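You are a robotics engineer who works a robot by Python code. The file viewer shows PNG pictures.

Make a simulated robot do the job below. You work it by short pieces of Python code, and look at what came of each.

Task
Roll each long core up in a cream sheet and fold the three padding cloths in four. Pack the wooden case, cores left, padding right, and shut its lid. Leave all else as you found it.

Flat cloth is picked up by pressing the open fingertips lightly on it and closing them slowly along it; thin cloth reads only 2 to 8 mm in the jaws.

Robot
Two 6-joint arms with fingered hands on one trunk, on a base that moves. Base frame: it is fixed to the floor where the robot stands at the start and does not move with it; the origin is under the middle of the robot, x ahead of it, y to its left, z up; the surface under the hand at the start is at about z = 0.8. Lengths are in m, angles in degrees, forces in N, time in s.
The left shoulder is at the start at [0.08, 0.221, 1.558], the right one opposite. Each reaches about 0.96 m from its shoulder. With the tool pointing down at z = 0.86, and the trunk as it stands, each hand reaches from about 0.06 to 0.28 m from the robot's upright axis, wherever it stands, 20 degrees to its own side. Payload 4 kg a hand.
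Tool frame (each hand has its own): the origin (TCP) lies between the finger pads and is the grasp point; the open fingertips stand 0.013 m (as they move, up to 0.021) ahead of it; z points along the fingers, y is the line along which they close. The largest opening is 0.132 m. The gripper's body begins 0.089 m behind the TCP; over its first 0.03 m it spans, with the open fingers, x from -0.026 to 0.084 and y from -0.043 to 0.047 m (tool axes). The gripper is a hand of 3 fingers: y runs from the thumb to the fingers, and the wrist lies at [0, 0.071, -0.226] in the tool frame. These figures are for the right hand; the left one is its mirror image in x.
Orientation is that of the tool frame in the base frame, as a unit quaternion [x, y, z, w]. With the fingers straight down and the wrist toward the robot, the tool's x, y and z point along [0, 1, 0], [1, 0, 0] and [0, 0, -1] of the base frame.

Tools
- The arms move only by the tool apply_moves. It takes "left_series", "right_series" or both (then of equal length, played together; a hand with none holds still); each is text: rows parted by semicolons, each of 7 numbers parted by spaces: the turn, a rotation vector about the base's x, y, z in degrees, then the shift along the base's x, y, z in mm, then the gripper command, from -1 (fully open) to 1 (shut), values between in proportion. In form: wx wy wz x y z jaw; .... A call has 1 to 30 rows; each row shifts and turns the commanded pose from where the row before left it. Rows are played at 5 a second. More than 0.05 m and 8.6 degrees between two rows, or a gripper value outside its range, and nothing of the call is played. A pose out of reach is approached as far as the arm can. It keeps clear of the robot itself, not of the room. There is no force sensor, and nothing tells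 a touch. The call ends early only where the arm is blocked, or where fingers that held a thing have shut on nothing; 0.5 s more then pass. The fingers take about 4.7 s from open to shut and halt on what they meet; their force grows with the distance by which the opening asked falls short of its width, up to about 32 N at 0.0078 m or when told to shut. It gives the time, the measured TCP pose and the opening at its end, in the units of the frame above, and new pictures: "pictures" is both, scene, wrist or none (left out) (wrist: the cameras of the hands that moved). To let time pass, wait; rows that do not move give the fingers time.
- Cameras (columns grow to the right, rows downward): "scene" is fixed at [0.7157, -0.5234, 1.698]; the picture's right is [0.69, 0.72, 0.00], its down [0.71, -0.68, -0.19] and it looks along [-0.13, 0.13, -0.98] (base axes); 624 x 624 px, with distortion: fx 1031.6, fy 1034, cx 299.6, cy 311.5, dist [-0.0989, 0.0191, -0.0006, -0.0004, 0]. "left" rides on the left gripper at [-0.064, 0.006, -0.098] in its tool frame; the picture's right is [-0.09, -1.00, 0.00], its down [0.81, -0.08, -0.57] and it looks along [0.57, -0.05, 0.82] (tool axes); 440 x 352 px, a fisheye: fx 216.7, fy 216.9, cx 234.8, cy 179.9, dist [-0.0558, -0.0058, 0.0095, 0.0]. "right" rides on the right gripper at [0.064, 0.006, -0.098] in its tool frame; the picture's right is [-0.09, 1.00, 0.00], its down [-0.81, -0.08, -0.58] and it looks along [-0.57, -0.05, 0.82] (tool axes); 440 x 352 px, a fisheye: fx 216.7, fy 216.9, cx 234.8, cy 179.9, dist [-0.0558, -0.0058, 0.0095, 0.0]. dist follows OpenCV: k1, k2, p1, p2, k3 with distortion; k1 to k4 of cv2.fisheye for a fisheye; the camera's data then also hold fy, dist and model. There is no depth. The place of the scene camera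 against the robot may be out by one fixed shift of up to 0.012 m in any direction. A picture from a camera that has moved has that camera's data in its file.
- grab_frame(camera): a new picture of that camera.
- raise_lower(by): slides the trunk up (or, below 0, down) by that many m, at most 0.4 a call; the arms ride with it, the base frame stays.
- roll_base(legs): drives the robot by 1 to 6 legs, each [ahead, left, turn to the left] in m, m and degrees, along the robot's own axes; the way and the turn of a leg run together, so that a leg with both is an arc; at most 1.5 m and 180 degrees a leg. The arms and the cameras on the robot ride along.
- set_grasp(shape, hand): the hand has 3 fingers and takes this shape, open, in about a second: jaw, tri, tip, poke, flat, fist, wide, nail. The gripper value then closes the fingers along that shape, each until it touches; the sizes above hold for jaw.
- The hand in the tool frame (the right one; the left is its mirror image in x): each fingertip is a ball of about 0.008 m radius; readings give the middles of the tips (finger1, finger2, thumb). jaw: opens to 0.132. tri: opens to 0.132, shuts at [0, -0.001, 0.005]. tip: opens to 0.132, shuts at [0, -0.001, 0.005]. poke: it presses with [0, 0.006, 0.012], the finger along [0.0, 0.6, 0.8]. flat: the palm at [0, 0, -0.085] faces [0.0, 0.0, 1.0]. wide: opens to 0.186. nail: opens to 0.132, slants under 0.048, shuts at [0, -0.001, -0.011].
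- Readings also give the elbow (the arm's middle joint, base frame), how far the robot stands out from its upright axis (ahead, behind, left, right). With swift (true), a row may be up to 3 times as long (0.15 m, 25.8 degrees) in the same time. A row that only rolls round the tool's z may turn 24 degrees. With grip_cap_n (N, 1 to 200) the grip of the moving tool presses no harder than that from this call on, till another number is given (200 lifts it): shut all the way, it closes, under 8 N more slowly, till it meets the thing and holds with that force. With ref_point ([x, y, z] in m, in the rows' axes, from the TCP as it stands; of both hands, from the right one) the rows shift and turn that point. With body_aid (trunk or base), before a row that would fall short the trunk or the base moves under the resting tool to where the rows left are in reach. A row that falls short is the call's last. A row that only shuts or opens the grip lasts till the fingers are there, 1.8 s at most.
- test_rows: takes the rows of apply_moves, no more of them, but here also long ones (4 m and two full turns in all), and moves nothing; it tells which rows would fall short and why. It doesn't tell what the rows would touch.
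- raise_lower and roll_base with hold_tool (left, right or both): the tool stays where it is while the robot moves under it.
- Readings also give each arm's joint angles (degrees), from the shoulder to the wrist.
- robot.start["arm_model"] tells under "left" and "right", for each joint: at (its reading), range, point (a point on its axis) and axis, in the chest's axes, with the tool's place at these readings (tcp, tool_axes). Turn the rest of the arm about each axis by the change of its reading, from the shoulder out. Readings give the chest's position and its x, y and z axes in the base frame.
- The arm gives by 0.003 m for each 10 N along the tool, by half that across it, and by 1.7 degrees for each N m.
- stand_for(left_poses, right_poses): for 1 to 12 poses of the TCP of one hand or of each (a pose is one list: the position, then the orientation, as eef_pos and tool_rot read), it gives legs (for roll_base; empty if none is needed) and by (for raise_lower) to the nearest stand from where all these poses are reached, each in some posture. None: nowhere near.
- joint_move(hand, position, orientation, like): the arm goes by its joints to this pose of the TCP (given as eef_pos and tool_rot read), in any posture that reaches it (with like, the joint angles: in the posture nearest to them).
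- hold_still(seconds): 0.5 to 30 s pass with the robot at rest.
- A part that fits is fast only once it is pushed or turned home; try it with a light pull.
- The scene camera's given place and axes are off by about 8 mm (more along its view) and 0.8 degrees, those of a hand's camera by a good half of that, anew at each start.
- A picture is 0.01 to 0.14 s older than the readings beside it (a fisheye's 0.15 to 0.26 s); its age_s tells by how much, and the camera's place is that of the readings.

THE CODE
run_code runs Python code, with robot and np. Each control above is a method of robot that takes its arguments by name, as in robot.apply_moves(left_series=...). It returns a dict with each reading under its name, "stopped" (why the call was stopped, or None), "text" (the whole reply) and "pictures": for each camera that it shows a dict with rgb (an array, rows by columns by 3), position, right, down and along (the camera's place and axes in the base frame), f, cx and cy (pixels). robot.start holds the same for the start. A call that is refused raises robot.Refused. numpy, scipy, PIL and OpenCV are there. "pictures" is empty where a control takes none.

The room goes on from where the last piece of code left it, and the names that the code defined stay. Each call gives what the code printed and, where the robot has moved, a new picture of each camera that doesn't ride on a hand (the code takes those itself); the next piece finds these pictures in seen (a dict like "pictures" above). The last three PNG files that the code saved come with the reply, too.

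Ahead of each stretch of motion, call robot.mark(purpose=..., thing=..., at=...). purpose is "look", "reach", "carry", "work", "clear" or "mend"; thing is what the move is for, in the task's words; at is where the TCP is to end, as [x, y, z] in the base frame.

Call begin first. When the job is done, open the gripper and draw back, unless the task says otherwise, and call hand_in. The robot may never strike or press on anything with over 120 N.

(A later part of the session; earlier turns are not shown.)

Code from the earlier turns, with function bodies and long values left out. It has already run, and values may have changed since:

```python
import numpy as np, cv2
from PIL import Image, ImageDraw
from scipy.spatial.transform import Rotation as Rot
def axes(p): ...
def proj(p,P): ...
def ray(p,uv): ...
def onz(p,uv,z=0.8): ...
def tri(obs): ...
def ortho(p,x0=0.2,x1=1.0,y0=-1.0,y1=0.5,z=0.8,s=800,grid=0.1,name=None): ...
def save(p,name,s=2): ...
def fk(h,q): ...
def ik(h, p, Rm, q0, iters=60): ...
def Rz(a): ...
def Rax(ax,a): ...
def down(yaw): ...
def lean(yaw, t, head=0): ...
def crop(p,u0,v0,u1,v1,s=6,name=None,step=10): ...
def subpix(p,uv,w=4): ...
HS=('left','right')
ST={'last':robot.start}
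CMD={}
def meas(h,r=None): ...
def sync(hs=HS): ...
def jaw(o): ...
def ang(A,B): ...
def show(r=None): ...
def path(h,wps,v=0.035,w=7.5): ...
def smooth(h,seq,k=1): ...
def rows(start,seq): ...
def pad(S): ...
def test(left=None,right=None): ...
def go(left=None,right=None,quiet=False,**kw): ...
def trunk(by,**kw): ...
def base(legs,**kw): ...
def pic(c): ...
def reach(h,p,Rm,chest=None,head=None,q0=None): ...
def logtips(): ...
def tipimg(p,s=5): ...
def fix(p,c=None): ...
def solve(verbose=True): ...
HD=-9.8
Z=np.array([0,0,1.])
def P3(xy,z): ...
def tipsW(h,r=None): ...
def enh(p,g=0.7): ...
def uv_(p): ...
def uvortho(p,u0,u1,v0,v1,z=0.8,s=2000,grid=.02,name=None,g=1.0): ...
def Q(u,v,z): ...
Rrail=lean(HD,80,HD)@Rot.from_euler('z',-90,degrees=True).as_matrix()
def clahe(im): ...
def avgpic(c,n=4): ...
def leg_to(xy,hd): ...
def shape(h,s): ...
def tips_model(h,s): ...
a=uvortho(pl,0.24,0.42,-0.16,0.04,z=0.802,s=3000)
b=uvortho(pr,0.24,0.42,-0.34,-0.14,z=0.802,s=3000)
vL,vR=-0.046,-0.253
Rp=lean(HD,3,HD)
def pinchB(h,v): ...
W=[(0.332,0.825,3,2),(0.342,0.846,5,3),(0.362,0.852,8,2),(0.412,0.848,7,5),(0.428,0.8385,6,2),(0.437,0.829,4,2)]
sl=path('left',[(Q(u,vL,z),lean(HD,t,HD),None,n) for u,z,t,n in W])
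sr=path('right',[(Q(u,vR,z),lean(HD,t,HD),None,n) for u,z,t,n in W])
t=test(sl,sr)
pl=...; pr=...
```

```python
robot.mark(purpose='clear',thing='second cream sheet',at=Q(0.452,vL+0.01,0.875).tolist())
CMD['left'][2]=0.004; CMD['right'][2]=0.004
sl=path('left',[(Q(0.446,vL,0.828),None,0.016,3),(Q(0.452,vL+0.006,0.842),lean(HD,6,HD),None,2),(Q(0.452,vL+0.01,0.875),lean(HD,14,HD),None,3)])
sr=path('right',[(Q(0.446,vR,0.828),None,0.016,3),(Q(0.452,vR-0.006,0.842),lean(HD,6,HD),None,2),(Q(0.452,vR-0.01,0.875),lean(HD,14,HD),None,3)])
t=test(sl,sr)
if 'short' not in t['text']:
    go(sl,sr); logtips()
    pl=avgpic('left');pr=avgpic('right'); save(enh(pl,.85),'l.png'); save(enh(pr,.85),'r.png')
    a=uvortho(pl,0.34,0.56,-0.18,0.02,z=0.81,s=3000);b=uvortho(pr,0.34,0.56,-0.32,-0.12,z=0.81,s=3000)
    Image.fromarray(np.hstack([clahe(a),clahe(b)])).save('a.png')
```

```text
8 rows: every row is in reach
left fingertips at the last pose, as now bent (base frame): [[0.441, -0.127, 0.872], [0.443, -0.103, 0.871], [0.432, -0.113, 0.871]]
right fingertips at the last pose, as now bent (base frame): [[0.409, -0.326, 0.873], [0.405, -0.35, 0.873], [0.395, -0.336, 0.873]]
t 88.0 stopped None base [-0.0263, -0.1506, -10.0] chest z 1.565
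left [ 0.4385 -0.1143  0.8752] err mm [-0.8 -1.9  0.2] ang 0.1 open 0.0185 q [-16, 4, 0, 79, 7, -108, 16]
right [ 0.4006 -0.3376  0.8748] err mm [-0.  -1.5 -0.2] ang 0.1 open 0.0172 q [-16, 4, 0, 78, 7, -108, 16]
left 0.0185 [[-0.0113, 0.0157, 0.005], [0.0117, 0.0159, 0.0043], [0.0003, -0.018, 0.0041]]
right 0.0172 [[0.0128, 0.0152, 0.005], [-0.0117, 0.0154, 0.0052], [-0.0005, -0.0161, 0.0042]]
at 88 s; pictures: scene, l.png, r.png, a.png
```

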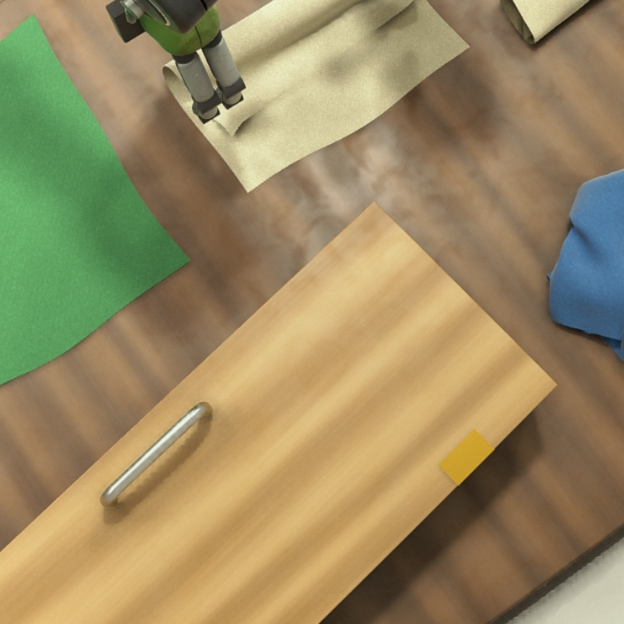

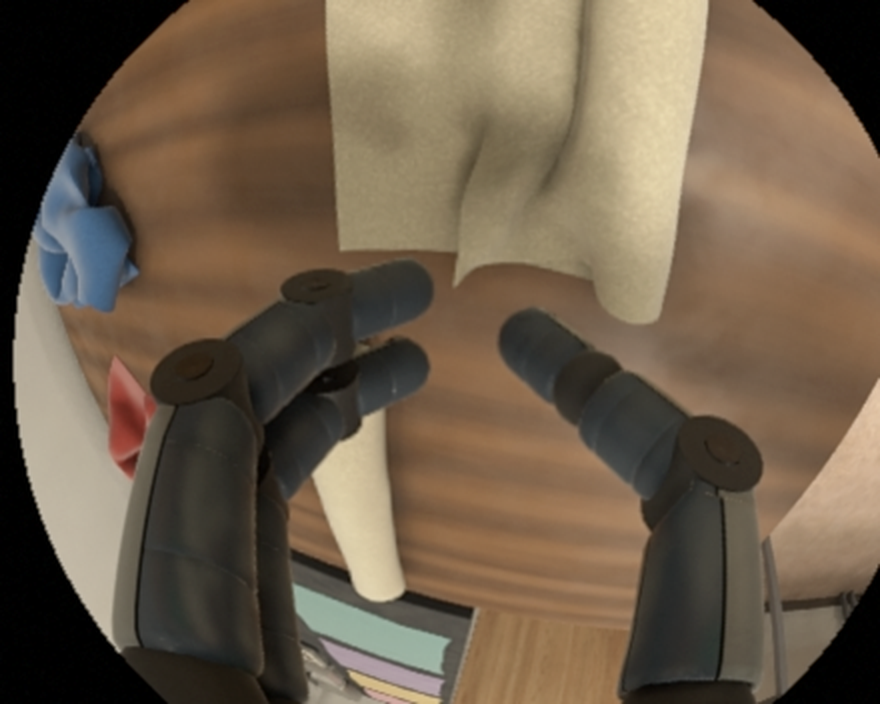

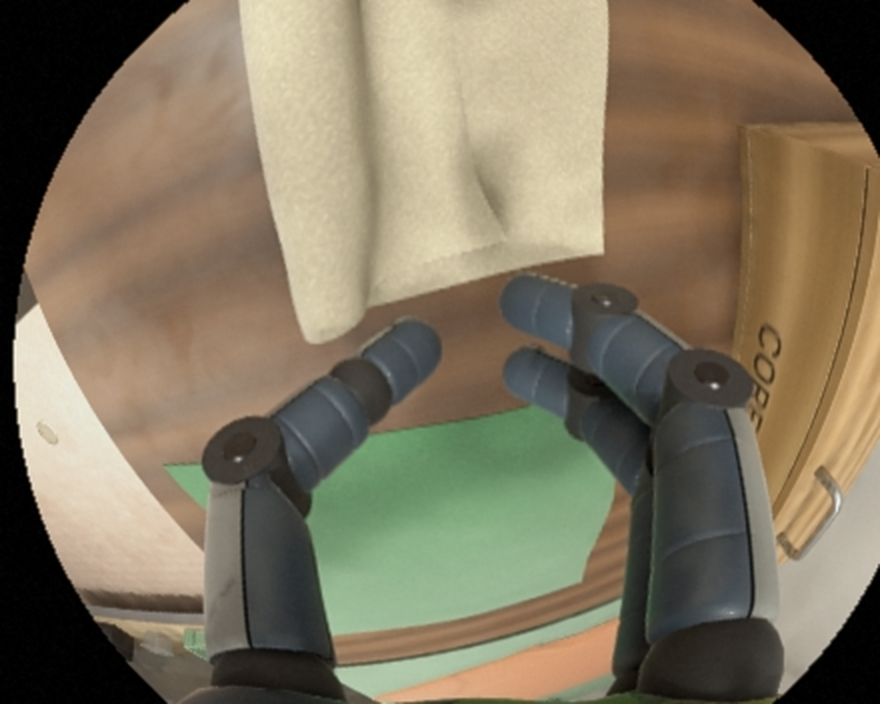

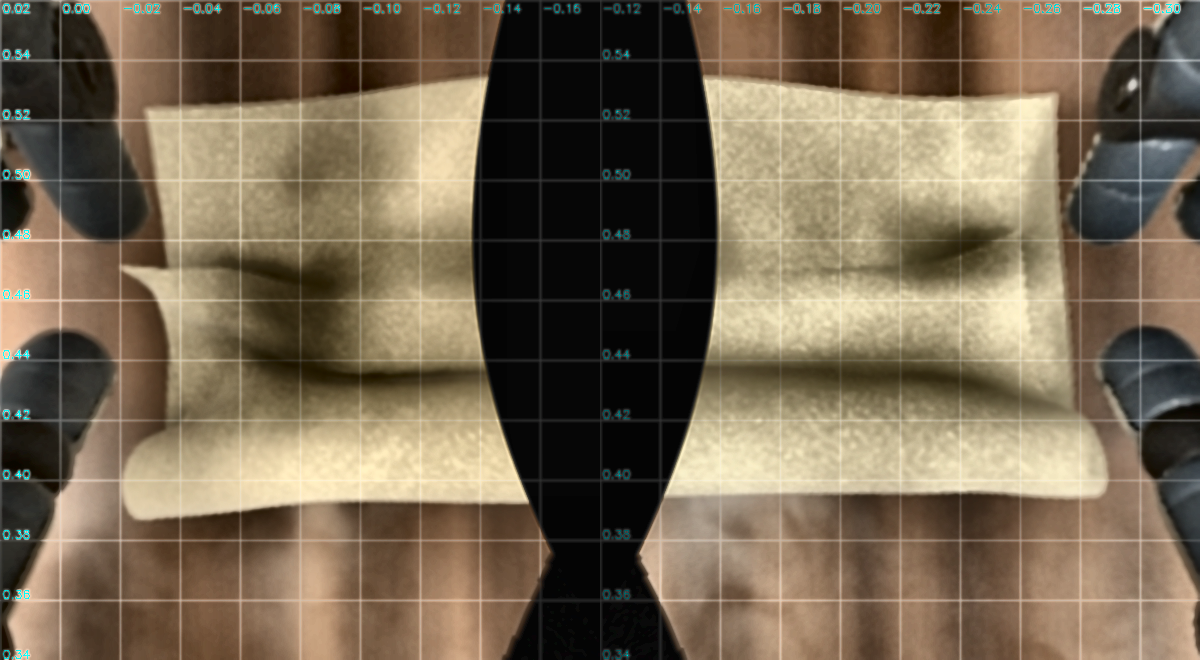

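```python
vr=-0.18
sl=smooth('left',path('left',[(Q(0.452,-0.05,0.905),Rot.from_rotvec(0.2*Rot.from_matrix(Rrail@CMD['left'][1].T).as_rotvec()).as_matrix()@CMD['left'][1],None,3),(Q(0.453,vr,0.943),Rrail,None,12)]))
sr=smooth('right',path('right',[(Q(0.44,-0.36,0.93),lean(HD,24,HD),None,6),(Q(0.43,-0.42,0.965),lean(HD,32,HD),0.04,9)]))
t=test(sl,sr)
q=ST['last']['left_joint angles']
for s in sl[::2]:
    q,e=reach('left',s[0],s[1],q0=q); 
print(q.round(),e)
ch=np.array(ST['last']['chest position'])-0.075*Z
for u,z in ((0.453,0.847),(0.365,0.854),(0.52,0.843),(0.62,0.842)):
    a,e=reach('left',Q(u,vr,z),Rrail,ch,q0=q); print(a.round(),round(e,4))
```

```text
15 rows: left hand would fall short: row 14, 15 (row 14: joint 4 at its end (1 is at the shoulder); short by 0.004 m and 3.0 degrees; another posture of the arm reaches the last pose; with body_aid the robot looks for a place from which the rows are in reach)
left fingertips at the last pose, as now bent (base frame): [[0.424, -0.242, 0.955], [0.42, -0.241, 0.931], [0.415, -0.274, 0.943]]
right fingertips at the last pose, as now bent (base frame): [[0.37, -0.479, 0.969], [0.366, -0.503, 0.969], [0.34, -0.486, 0.952]]
[ -55.  -11.    0.   64.  164.  -33. -105.] 0.25854806433821553
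[ -54.   -9.    0.   58.  164.  -35. -101.] 0.237
[ -84.   95.    0.    2.  164. -115. -124.] 1.1128
[-40.  -1.   0.  54. 164. -29. -82.] 0.0814
[-29.  16.   0.  31. 161. -36. -70.] 0.0
at 88 s; pictures: scene
```

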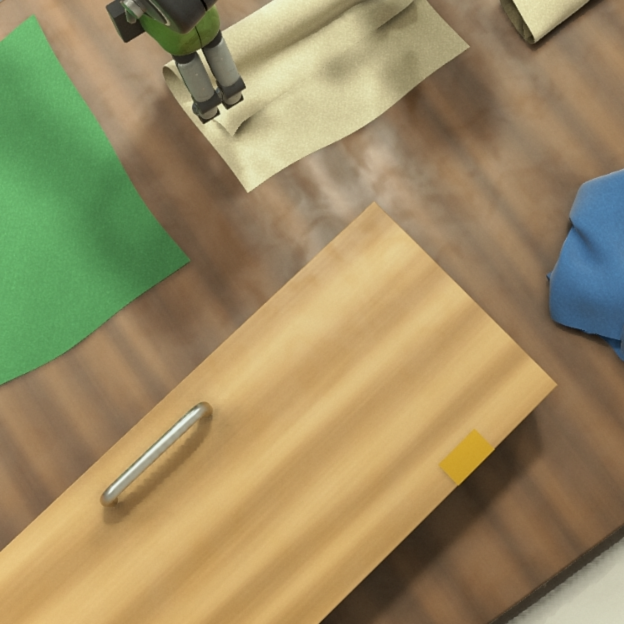

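```python
for vb in (-0.33,-0.40):
    ch=Q(0.004,vb,1.49); print(vb)
    q=[-24,-19,0,76,129,-35,-42]
    for u,z in ((0.453,0.868),(0.365,0.854),(0.52,0.843),(0.62,0.842)):
        a,e=reach('left',Q(u,vr,z),Rrail,ch,q0=q); print(a.round(),round(e,4))
print(uv_(np.array([[0.486,-0.444,0],[0.436,-0.725,0],[0.21,-0.39,0]])))
uvortho(pr,0.2,0.8,-0.9,-0.25,z=0.802,s=1500,grid=.05,name='a.png')
ps=pic('scene'); uvortho(ps,0.2,1.0,-0.8,0.15,z=0.802,s=1200,grid=.05,name='b.png')
```

```text
-0.33
[ -1. -23.   0.  79. 116. -45. -35.] 0.0
[ -2. -32.   0.  80. 124. -48. -45.] 0.0
[ -0. -11.   0.  65. 118. -46. -38.] 0.0
[ -0.   5.   0.  47. 119. -47. -39.] 0.0
-0.4
[ 24. -21.   0.  78.  98. -64. -27.] 0.0001
[ 47. -28.   0.  78.  86. -83. -33.] 0.0002
[ 17. -10.   0.  64. 104. -59. -31.] 0.0
[ 12.   7.   0.  45. 109. -56. -35.] 0.0
[[ 0.5545 -0.3548]
 [ 0.553  -0.6402]
 [ 0.2733 -0.3486]]
at 88 s; pictures: a.png, b.png
```

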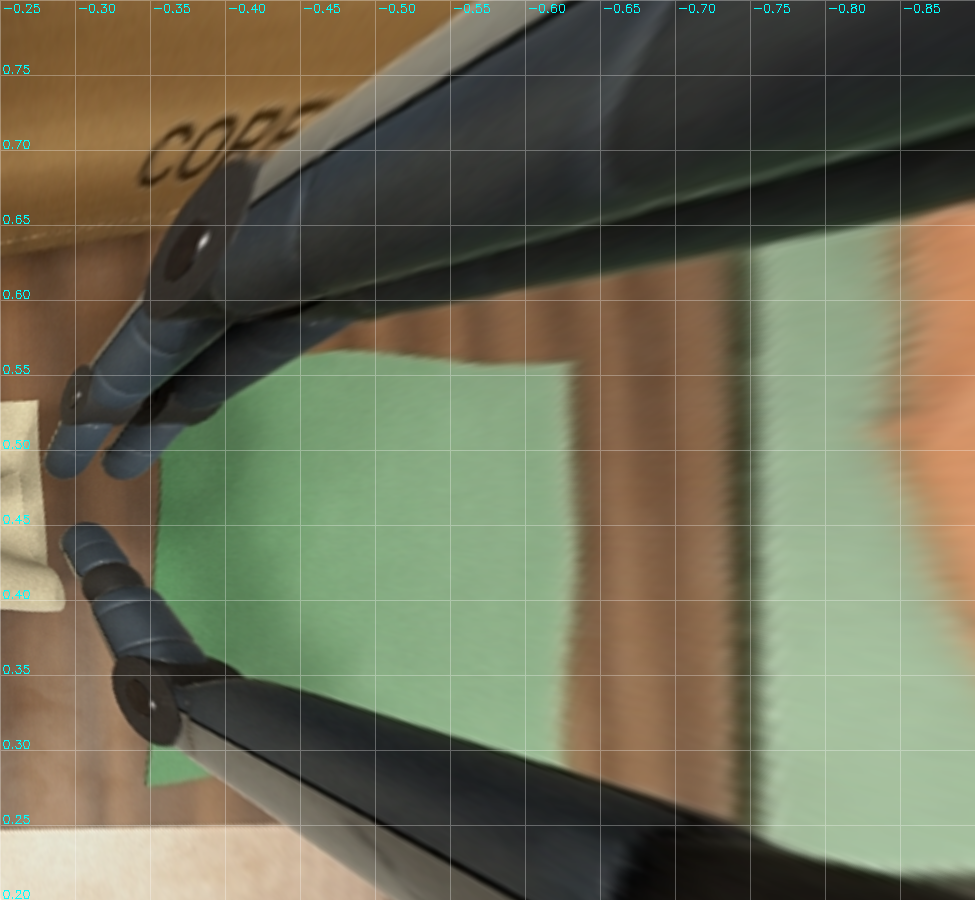

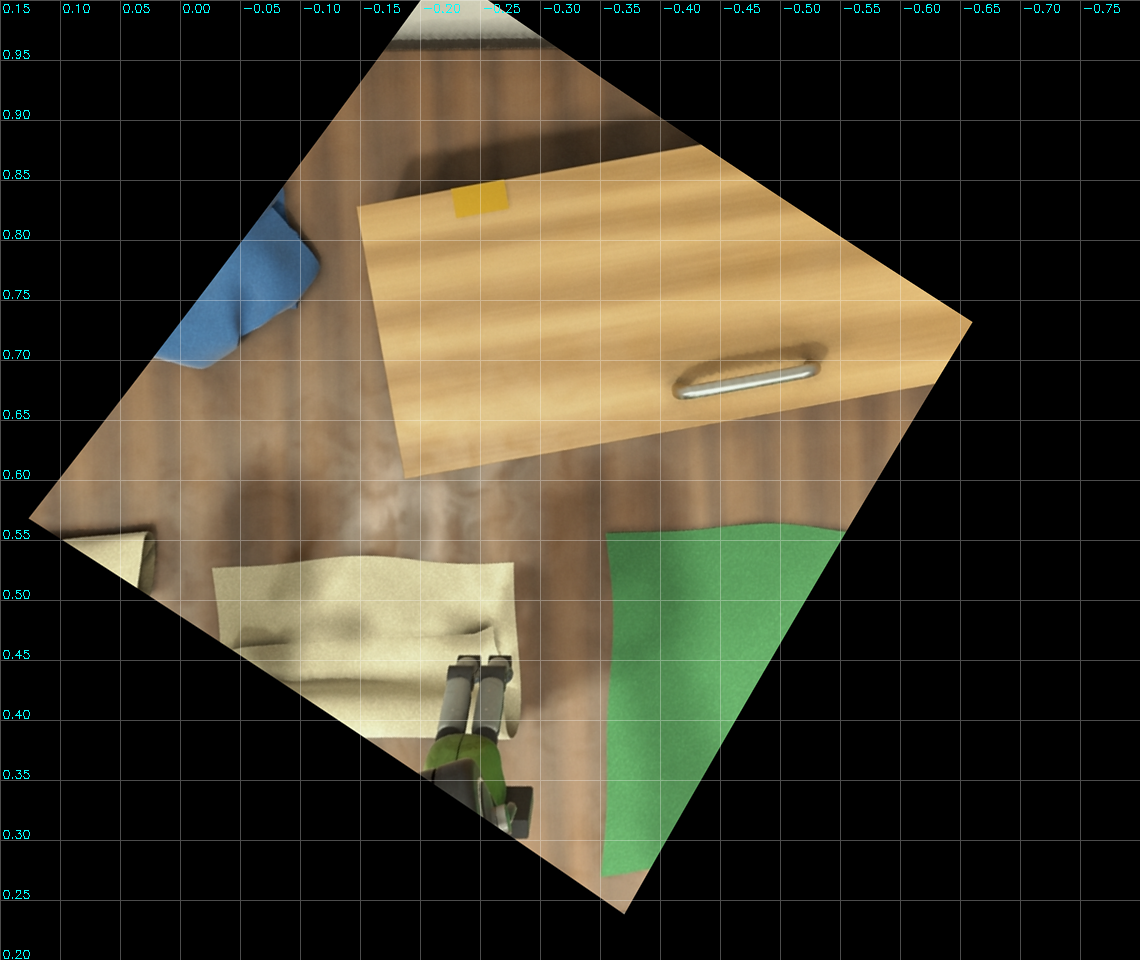

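```python
robot.mark(purpose='reach',thing='the dark core in its sheet',at=Q(0.453,vr,0.868).tolist())
base([leg_to(Q(0.0,-0.355,0),-10.0)[:2]+[0.0]])
sl=smooth('left',path('left',[(Q(0.452,-0.22,0.905),Rot.from_rotvec(0.2*Rot.from_matrix(Rrail@CMD['left'][1].T).as_rotvec()).as_matrix()@CMD['left'][1],None,3),(Q(0.453,vr,0.943),Rrail,None,12)]))
sr=smooth('right',path('right',[(Q(0.45,-0.50,0.92),lean(HD,24,HD),None,6),(Q(0.44,-0.56,0.965),lean(HD,32,HD),0.04,9)]))
t=test(sl,sr)
if 'short' not in t['text']:
    go(sl,sr); shape('left','flat')
    trunk(-0.075)
    pl=pic('left');pr=pic('right'); save(enh(pl,.85),'l.png'); save(enh(pr,.85),'r.png'); print(uv_(tipsW('left')),tipsW('left')[:,2])
```

```text
t 90.2 stopped None base [-0.0589, -0.3473, -9.9] chest z 1.565
left [ 0.4041 -0.3126  0.8754] err mm [0. 0. 0.] ang 0.0 open 0.0185 q [-16, 4, 0, 79, 7, -108, 16]
right [ 0.3664 -0.5355  0.8743] err mm [0. 0. 0.] ang 0.0 open 0.0172 q [-16, 4, 0, 78, 7, -108, 16]
15 rows: every row is in reach
left fingertips at the last pose, as now bent (base frame): [[0.426, -0.238, 0.954], [0.422, -0.238, 0.931], [0.417, -0.27, 0.943]]
right fingertips at the last pose, as now bent (base frame): [[0.356, -0.616, 0.97], [0.352, -0.64, 0.97], [0.326, -0.623, 0.953]]
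t 93.7 stopped None base [-0.0588, -0.3471, -9.9] chest z 1.565
left [ 0.4164 -0.2525  0.9436] err mm [0.6 2.  0.6] ang 0.2 open 0.0185 q [10, -23, 0, 79, 108, -53, -31]
right [ 0.3385 -0.625   0.9658] err mm [0.2 1.7 0.8] ang 0.1 open 0.0402 q [-3, -13, 0, 110, 0, -105, 3]
left flat 0.0 [[-0.0121, 0.0241, 0.0163], [0.0114, 0.0241, 0.0158], [0.0, 0.0228, 0.0013]]
t 96.2 stopped None base [-0.0588, -0.3471, -9.9] chest z 1.4901
left [ 0.416  -0.2532  0.869 ] err mm [0. 0. 0.] ang 0.0 open 0.0 q [9, -23, 0, 79, 108, -53, -31]
right [ 0.3381 -0.6255  0.8911] err mm [0. 0. 0.] ang 0.0 open 0.0402 q [-3, -13, 0, 110, 0, -105, 3]
[[ 0.471  -0.1566]
 [ 0.4662 -0.1556]
 [ 0.4525 -0.1596]] [0.87869186 0.85507645 0.86872983]
at 96 s; pictures: scene, l.png, r.png
```

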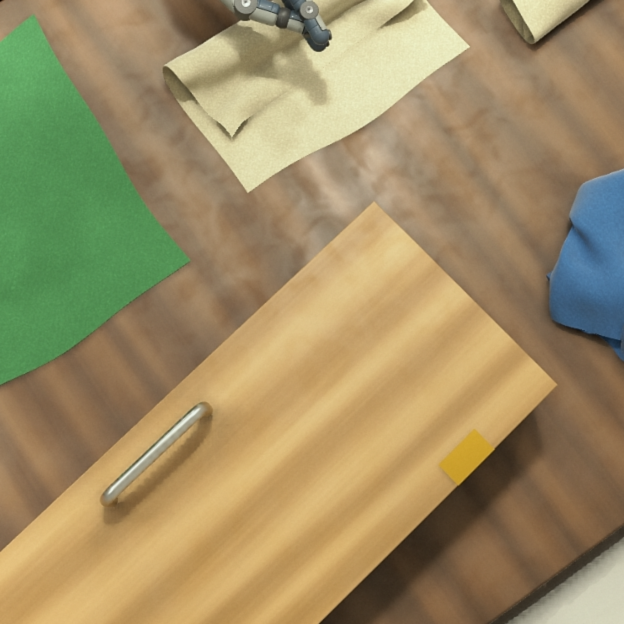

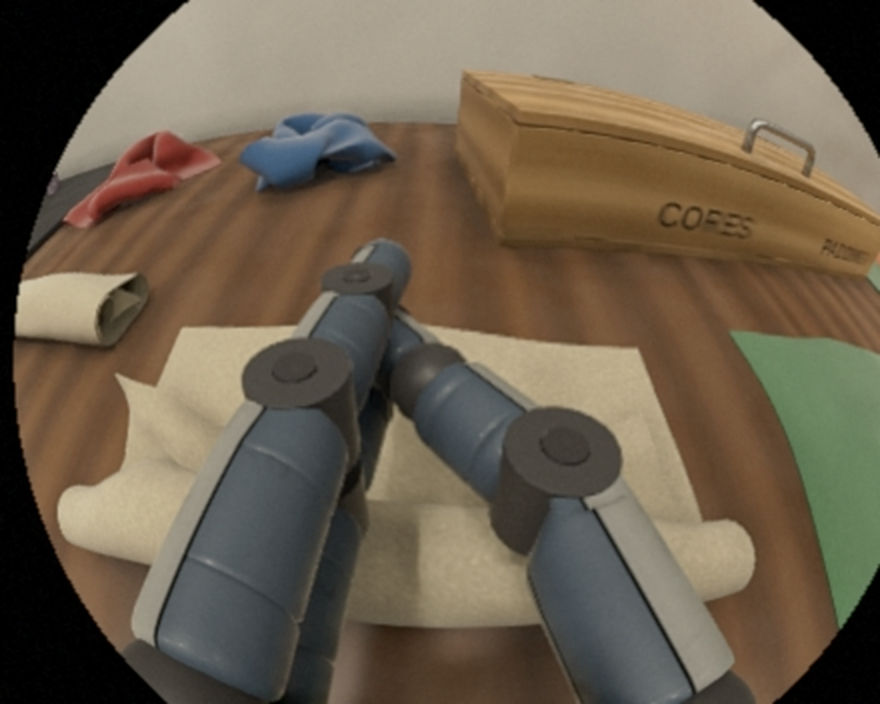

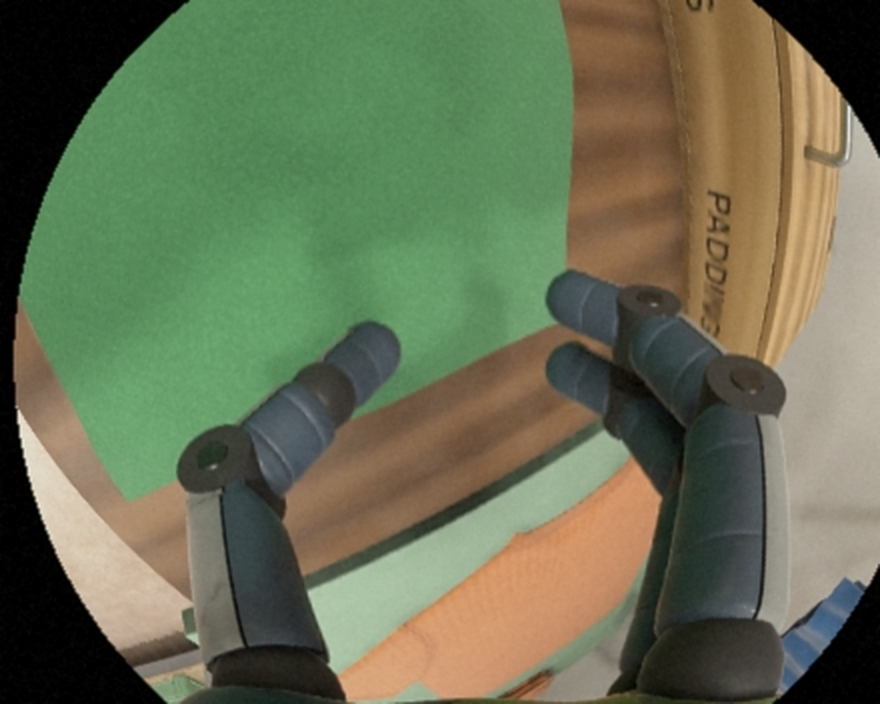

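```python
robot.mark(purpose='work',thing='roll the dark core up in its sheet',at=Q(0.369,vr+0.003,0.853).tolist())
vr=-0.177
go(path('left',[(Q(0.455,vr,0.853),None,None,2),(Q(0.455,vr,0.8462),None,None,3)])); print(ST['last']['left_fingertips'])
e=meas('left')[0][2]-CMD['left'][0][2]
if e>0.0002:
    go(path('left',[(Q(0.369,vr,0.8527),None,None,8)])); print(ST['last']['left_fingertips'])
pl=avgpic('left'); save(pl,'l.png')
```

```text
t 97.9 stopped None base [-0.0588, -0.3471, -9.9] chest z 1.4902
left [ 0.4187 -0.2517  0.8474] err mm [0.5 0.2 1.2] ang 0.2 open 0.0 q [10, -20, 0, 73, 110, -54, -35]
right [ 0.3378 -0.6255  0.8908] err mm [-0.3  0.  -0.3] ang 0.2 open 0.0402 q [-3, -13, 0, 110, 0, -105, 3]
[[-0.0117, 0.0233, 0.0161], [0.0119, 0.0223, 0.016], [-0.0002, 0.0216, 0.0]]
t 100.0 stopped None base [-0.0588, -0.3471, -9.9] chest z 1.4901
left [ 0.3669 -0.2422  0.8515] err mm [33.4 -5.  -1.2] ang 0.2 open 0.0 q [15, -27, 0, 77, 108, -59, -36]
right [ 0.3378 -0.6253  0.8909] err mm [-0.3  0.2 -0.2] ang 0.2 open 0.0402 q [-3, -13, 0, 110, 0, -105, 3]
[[-0.0121, 0.0227, 0.0154], [0.012, 0.0131, 0.0156], [-0.0001, 0.0213, 0.0015]]
at 101 s; pictures: scene, l.png
```

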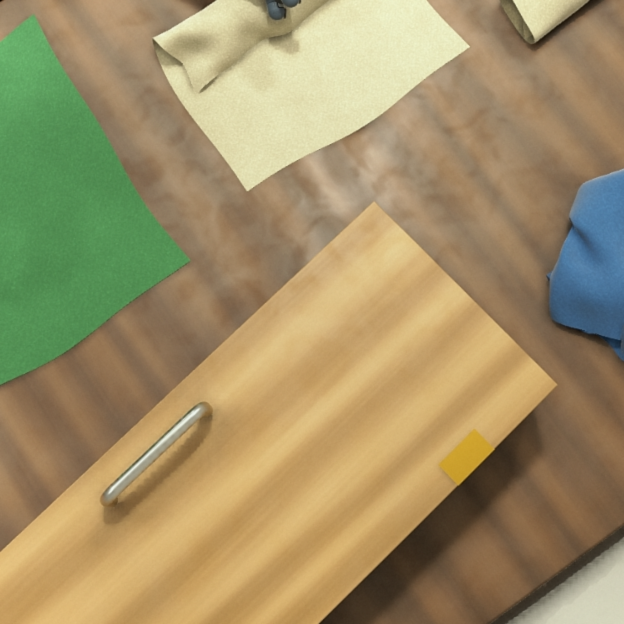

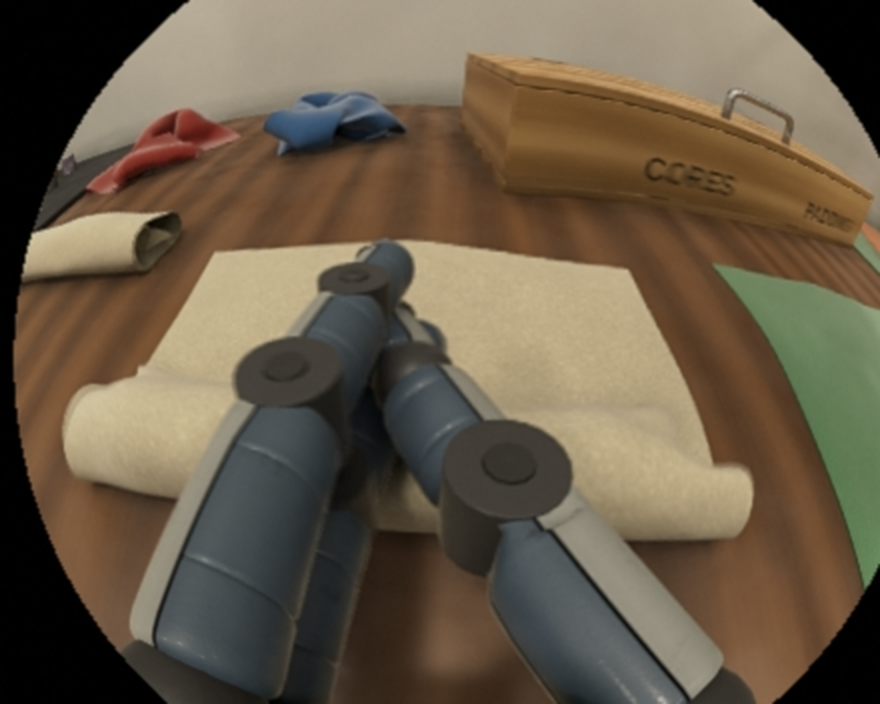

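```python
print(ST['last']['text'])
ps=avgpic('scene')
a=uvortho(pl,0.32,0.56,-0.32,0.02,z=0.806,s=2300);b=uvortho(ps,0.32,0.56,-0.32,0.02,z=0.806,s=2300)
Image.fromarray(np.vstack([clahe(a),clahe(b)])).save('a.png')
```

```text
time_s: 100.0
left_eef_pos: [0.3669, -0.2422, 0.8515]
left_tool_rot: [0.068, 0.762, -0.054, 0.642]
left_opening: 0.0
left_shape: flat
left_fingertips: [[-0.0121, 0.0227, 0.0154], [0.012, 0.0131, 0.0156], [-0.0001, 0.0213, 0.0015]]
left_joint angles: [15.0, -26.9, 0.0, 77.1, 107.5, -58.9, -36.3]
left_elbow: [-0.078, -0.155, 1.139]
left hand out of reach, approached as far as the arm can: row 6 (row 6: the arm would meet the robot's body; short by 0.011 m and 0.0 degrees)
right_eef_pos: [0.3378, -0.6253, 0.8909]
right_tool_rot: [0.735, 0.619, 0.178, 0.212]
right_opening: 0.0402
right_shape: jaw
right_fingertips: [[0.0121, 0.0271, 0.005], [-0.0116, 0.0282, 0.0052], [-0.0008, -0.0292, 0.0039]]
right_joint angles: [-2.9, -12.7, 0.0, 109.7, 0.3, -104.9, 2.9]
right_elbow: [-0.063, -0.573, 1.116]
left joints allow a turn about the tool's z of: [60.0, -50.0]
trunk travel left (down, up): [-0.743, 0.097]
robot x, y, heading: [-0.0588, -0.3471, -9.9]
stands out: [0.48, 0.29, 0.31, 0.3]
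chest position: [-0.0584, -0.3473, 1.4901]
chest axes: [[0.9851, -0.1719, -0.0004], [0.1719, 0.9851, 0.0], [0.0004, -0.0001, 1.0]]
at 101 s; pictures: a.png
```

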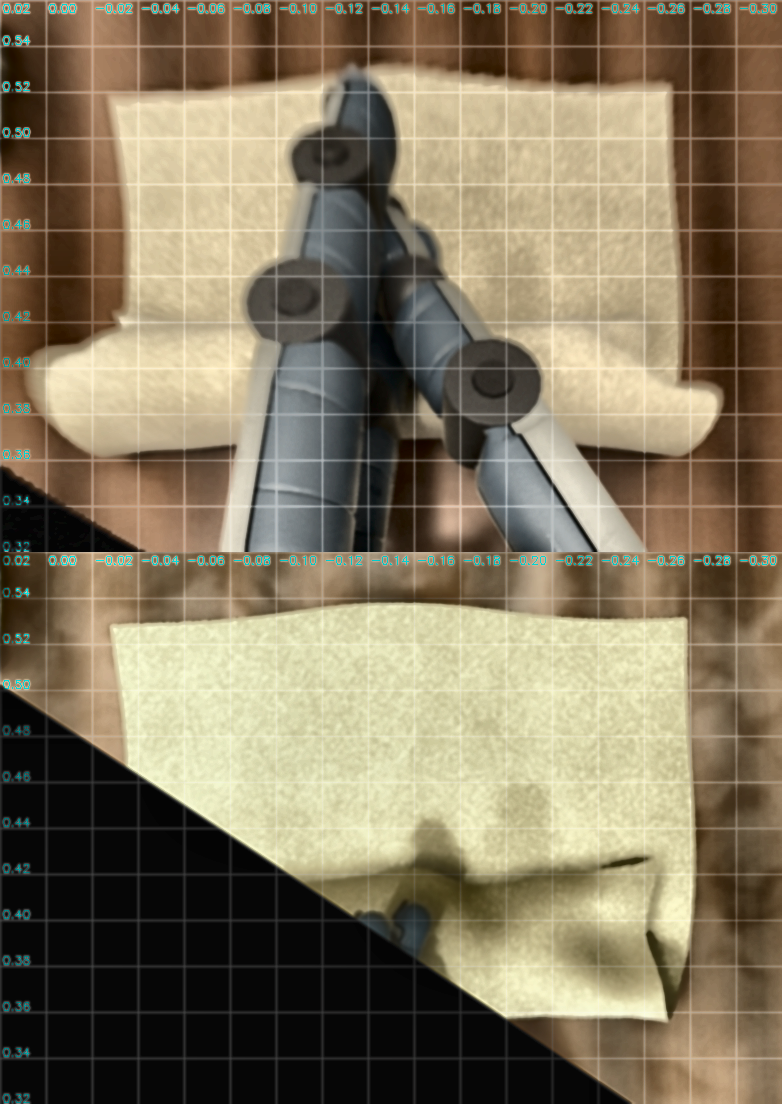

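```python
_go=go
def go(left=None,right=None,quiet=False,**kw):
    S,n=pad({h:s for h,s in (('left',left),('right',right)) if s})
    for a in range(0,n,30):
        r=robot.apply_moves(**{h+'_series':rows(CMD[h],s[a:a+30]) for h,s in S.items()},**kw)
        ST['last']=r
        for h,s in S.items(): CMD[h]=list(s[a:a+30][-1])
        odd=[l for l in r['text'].split('\n') if 'reach' in l or 'short' in l or 'block' in l]
        if r['stopped'] or odd:
            print('!!!! STOPPED/SHORT',r['stopped'],odd); show(); sync(); r['bad']=True; return r
    if not quiet: show()
    r['bad']=False
    return r
def ok(left=None,right=None):
    return 'short' not in test(left,right)['text']
sync(['left']); CMD['left'][1]=Rrail
robot.mark(purpose='work',thing='roll the dark core up in its sheet',at=Q(0.527,vr,0.842).tolist())
s=path('left',[(Q(0.455,vr,0.8463),None,None,5),(Q(0.527,vr,0.8418),None,None,7)])
if ok(s): go(s)
pl=avgpic('left'); save(pl,'l.png')
```

```text
12 rows: every row is in reach
left fingertips at the last pose, as now bent (base frame): [[0.509, -0.246, 0.849], [0.501, -0.256, 0.826], [0.494, -0.246, 0.84]]
t 104.0 stopped None base [-0.0588, -0.3471, -9.9] chest z 1.49
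left [ 0.488  -0.2649  0.8418] err mm [-1.2 -0.8  0. ] ang 0.5 open 0.0 q [6, -10, 0, 65, 111, -51, -34]
right [ 0.338  -0.6254  0.8909] err mm [-0.1  0.1 -0.2] ang 0.2 open 0.0402 q [-3, -13, 0, 110, 0, -105, 3]
at 104 s; pictures: scene, l.png
```

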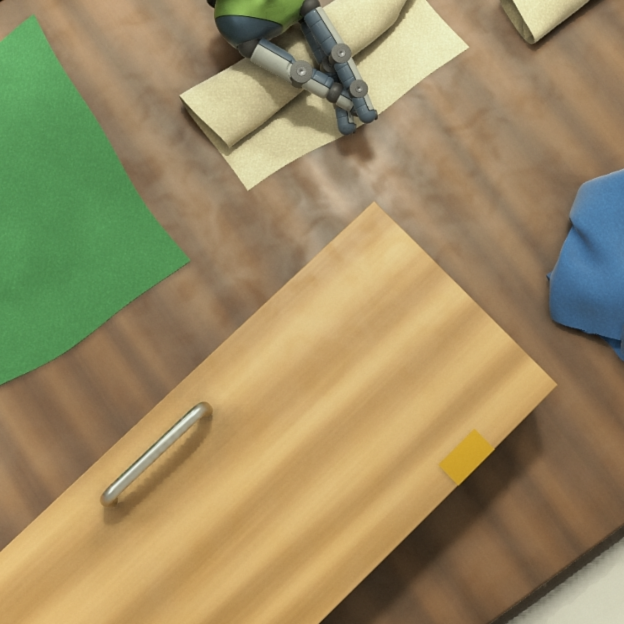

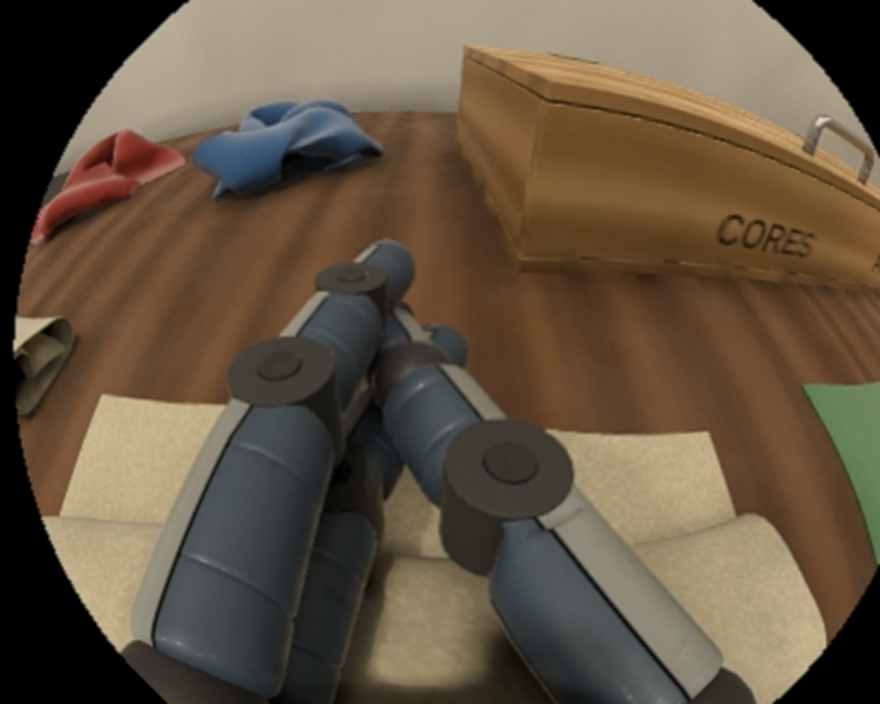

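```python
s=path('left',[(Q(0.523,vr+0.002,0.858),None,None,2),(Q(0.46,vr+0.004,0.867),None,None,3),(Q(0.451,vr+0.004,0.8527),None,None,3)])
if ok(s): go(s)
pl=avgpic('left'); ps=avgpic('scene')
a=uvortho(pl,0.36,0.60,-0.32,0.02,z=0.815,s=2300);b=uvortho(ps,0.36,0.60,-0.32,0.02,z=0.815,s=2300)
Image.fromarray(np.vstack([clahe(a),clahe(b)])).save('a.png')
```

```text
8 rows: every row is in reach
left fingertips at the last pose, as now bent (base frame): [[0.435, -0.229, 0.86], [0.425, -0.244, 0.837], [0.419, -0.228, 0.851]]
t 106.3 stopped None base [-0.0588, -0.3471, -9.9] chest z 1.4902
left [ 0.4139 -0.2482  0.8533] err mm [-1.1 -1.   0.6] ang 0.4 open 0.0 q [11, -22, 0, 75, 110, -54, -34]
right [ 0.3377 -0.6257  0.8909] err mm [-0.4 -0.2 -0.2] ang 0.2 open 0.0402 q [-3, -13, 0, 110, 0, -105, 3]
at 107 s; pictures: scene, a.png
```

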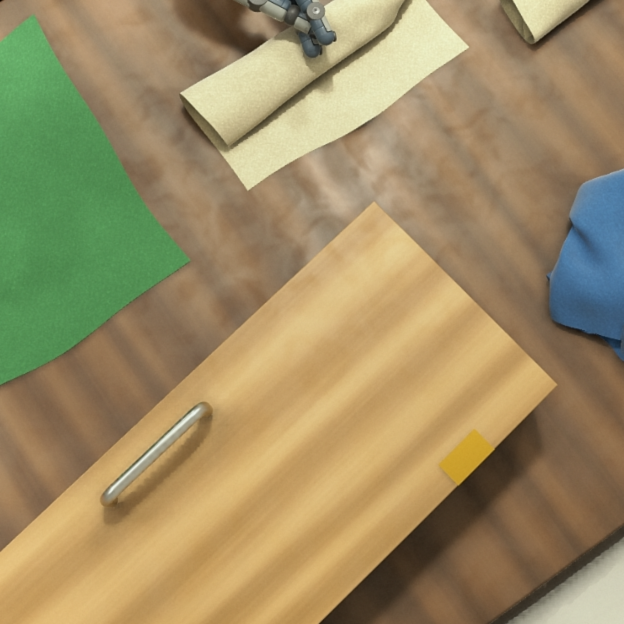

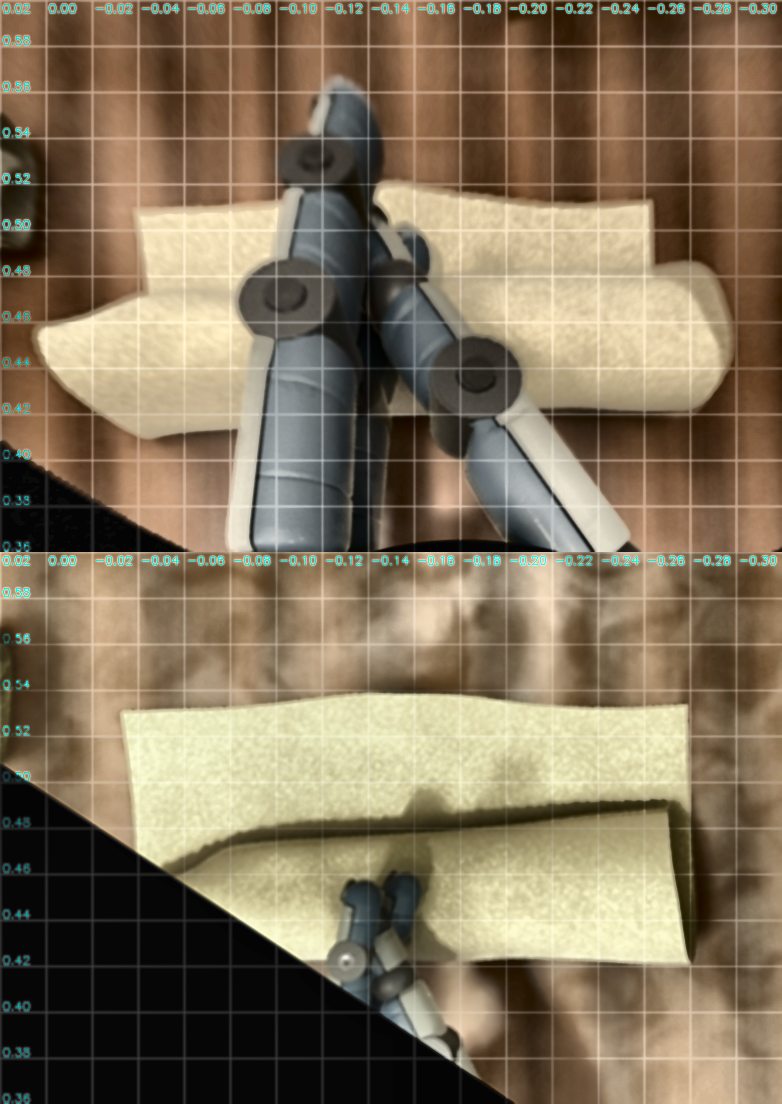

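```python
robot.mark(purpose='work',thing='roll the dark core up in its sheet',at=Q(0.614,vr+0.004,0.841).tolist())
s=path('left',[(Q(0.533,vr+0.004,0.8466),None,None,7),(Q(0.614,vr+0.004,0.8408),None,None,7)])
if ok(s): go(s)
pl=avgpic('left'); ps=avgpic('scene'); save(pl,'l.png')
```

```text
14 rows: every row is in reach
left fingertips at the last pose, as now bent (base frame): [[0.595, -0.256, 0.848], [0.589, -0.265, 0.825], [0.578, -0.254, 0.839]]
t 110.5 stopped None base [-0.0588, -0.3471, -9.9] chest z 1.4901
left [ 0.5747 -0.2761  0.8404] err mm [-0.9 -1.1 -0.4] ang 0.8 open 0.0 q [5, 3, 0, 50, 113, -50, -35]
right [ 0.3382 -0.6254  0.8908] err mm [ 0.1  0.1 -0.3] ang 0.2 open 0.0402 q [-3, -13, 0, 110, 0, -105, 3]
at 110 s; pictures: scene, l.png
```

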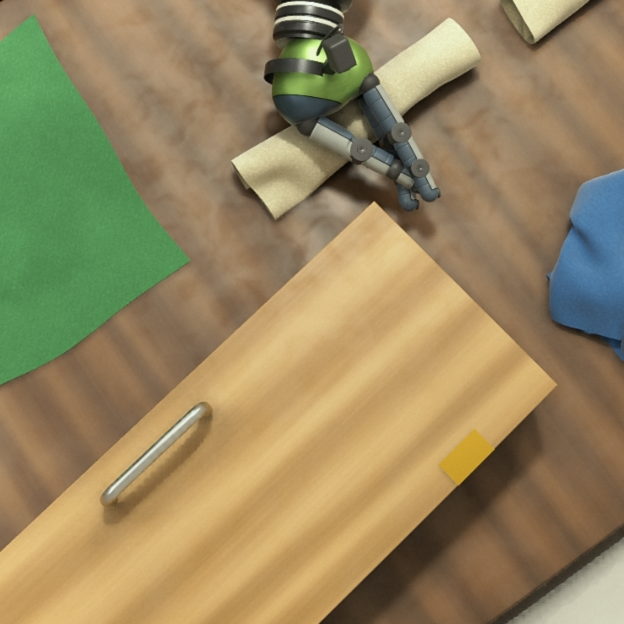

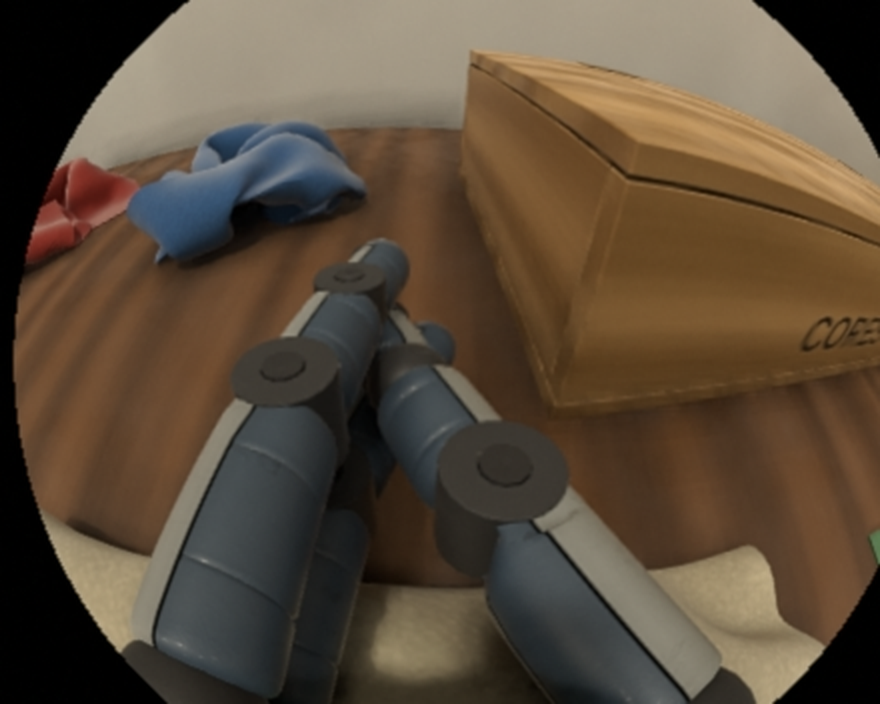

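```python
robot.mark(purpose='clear',thing='the rolled dark core',at=(CMD['left'][0]+0.075*Z).tolist())
trunk(0.075)
shape('left','jaw')
pl=avgpic('left',2); pr=avgpic('right',2); save(pl,'l.png')
uvortho(pr,0.22,0.62,-0.75,-0.33,z=0.802,s=2000,name='a.png')
```

```text
t 112.1 stopped None base [-0.0588, -0.3471, -9.9] chest z 1.5652
left [ 0.5742 -0.2761  0.9141] err mm [0. 0. 0.] ang 0.0 open 0.0 q [5, 4, 0, 49, 115, -51, -37]
right [ 0.3387 -0.6252  0.9649] err mm [0. 0. 0.] ang 0.0 open 0.0402 q [-3, -13, 0, 110, 0, -105, 3]
left jaw 0.1273 [[-0.0118, 0.071, 0.0085], [0.0114, 0.0699, 0.0033], [0.0009, -0.0698, 0.007]]
at 113 s; pictures: scene, l.png, a.png
```

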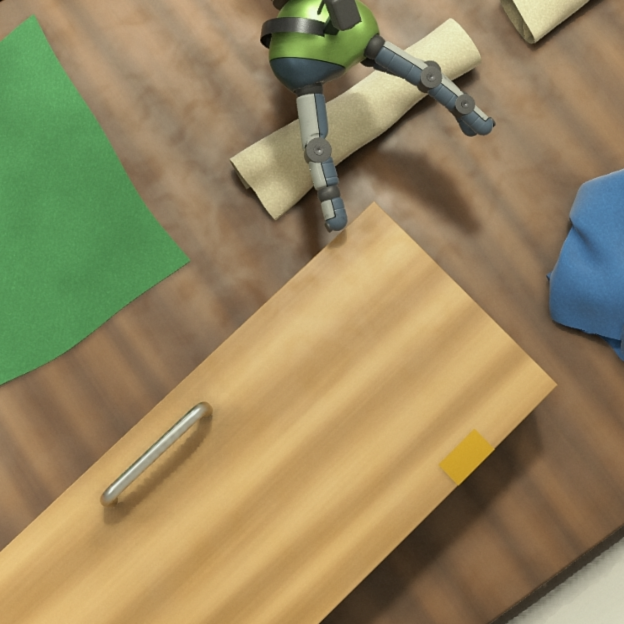

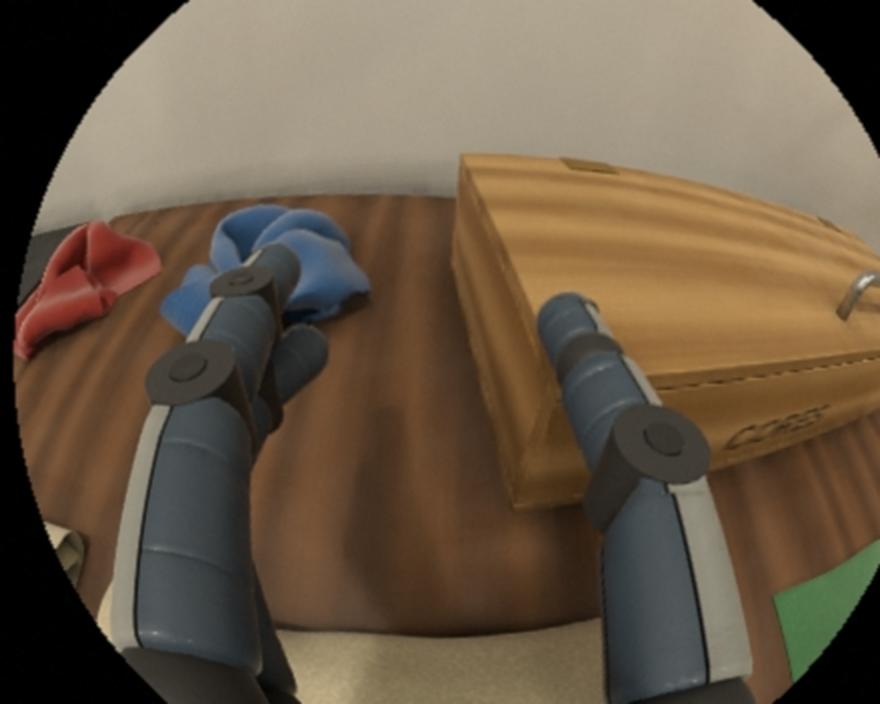

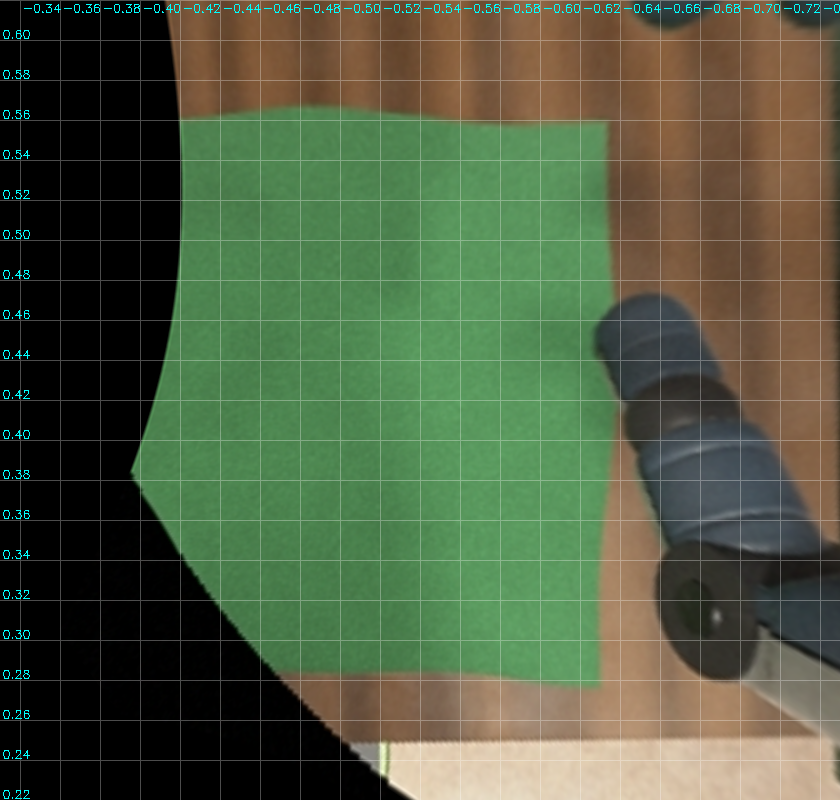

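```python
vL,vR=-0.373,-0.607
Rp=lean(HD,3,HD)
sl=smooth('left',path('left',[(Q(0.36,-0.355,0.885),lean(HD,18,HD),0.042,17),(Q(0.316,-0.373,0.842),lean(HD,5,HD),0.04,3),(Q(0.312,vL,0.824),Rp,None,2)]))
sr=smooth('right',path('right',[(Q(0.35,-0.60,0.885),lean(HD,18,HD),None,17),(Q(0.317,vR,0.842),lean(HD,6,HD),None,3),(Q(0.314,vR,0.824),Rp,None,2)]))
th=np.array([tips_model('left',s)[2] for s in sl[:18:2]]); print(np.c_[uv_(th),th[:,2]].round(3))
if ok(sl,sr):
    robot.mark(purpose='reach',thing='near corners of the green padding cloth',at=Q(0.312,vL,0.824).tolist())
    go(sl,sr)
    for h in HS: print(uv_(tipsW(h)))
    pl=pic('left');pr=pic('right')
    a=uvortho(pl,0.24,0.42,-0.48,-0.28,z=0.802,s=3000);b=uvortho(pr,0.24,0.42,-0.70,-0.50,z=0.802,s=3000)
    Image.fromarray(np.hstack([a,b])).save('a.png')
```

```text
[[ 0.598 -0.257  0.906]
 [ 0.559 -0.271  0.894]
 [ 0.521 -0.283  0.885]
 [ 0.485 -0.294  0.878]
 [ 0.451 -0.304  0.874]
 [ 0.418 -0.315  0.872]
 [ 0.388 -0.327  0.871]
 [ 0.36  -0.34   0.871]
 [ 0.333 -0.354  0.869]]
22 rows: every row is in reach
left fingertips at the last pose, as now bent (base frame): [[0.311, -0.444, 0.82], [0.315, -0.42, 0.825], [0.174, -0.408, 0.814]]
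right fingertips at the last pose, as now bent (base frame): [[0.236, -0.645, 0.821], [0.232, -0.668, 0.821], [0.178, -0.647, 0.819]]
t 118.0 stopped None base [-0.0588, -0.3471, -9.9] chest z 1.5652
left [ 0.2426 -0.42    0.8246] err mm [-1.4  0.7  0.6] ang 0.5 open 0.0403 q [-40, 4, 0, 69, 23, -102, 39]
right [ 0.2067 -0.6515  0.8246] err mm [0.6 0.1 0.6] ang 0.5 open 0.0402 q [6, -10, 0, 83, -4, -110, -6]
[[ 0.3386 -0.3838]
 [ 0.3388 -0.3607]
 [ 0.2817 -0.3725]]
[[ 0.3419 -0.5948]
 [ 0.343  -0.6185]
 [ 0.2857 -0.6076]]
at 118 s; pictures: scene, a.png
```

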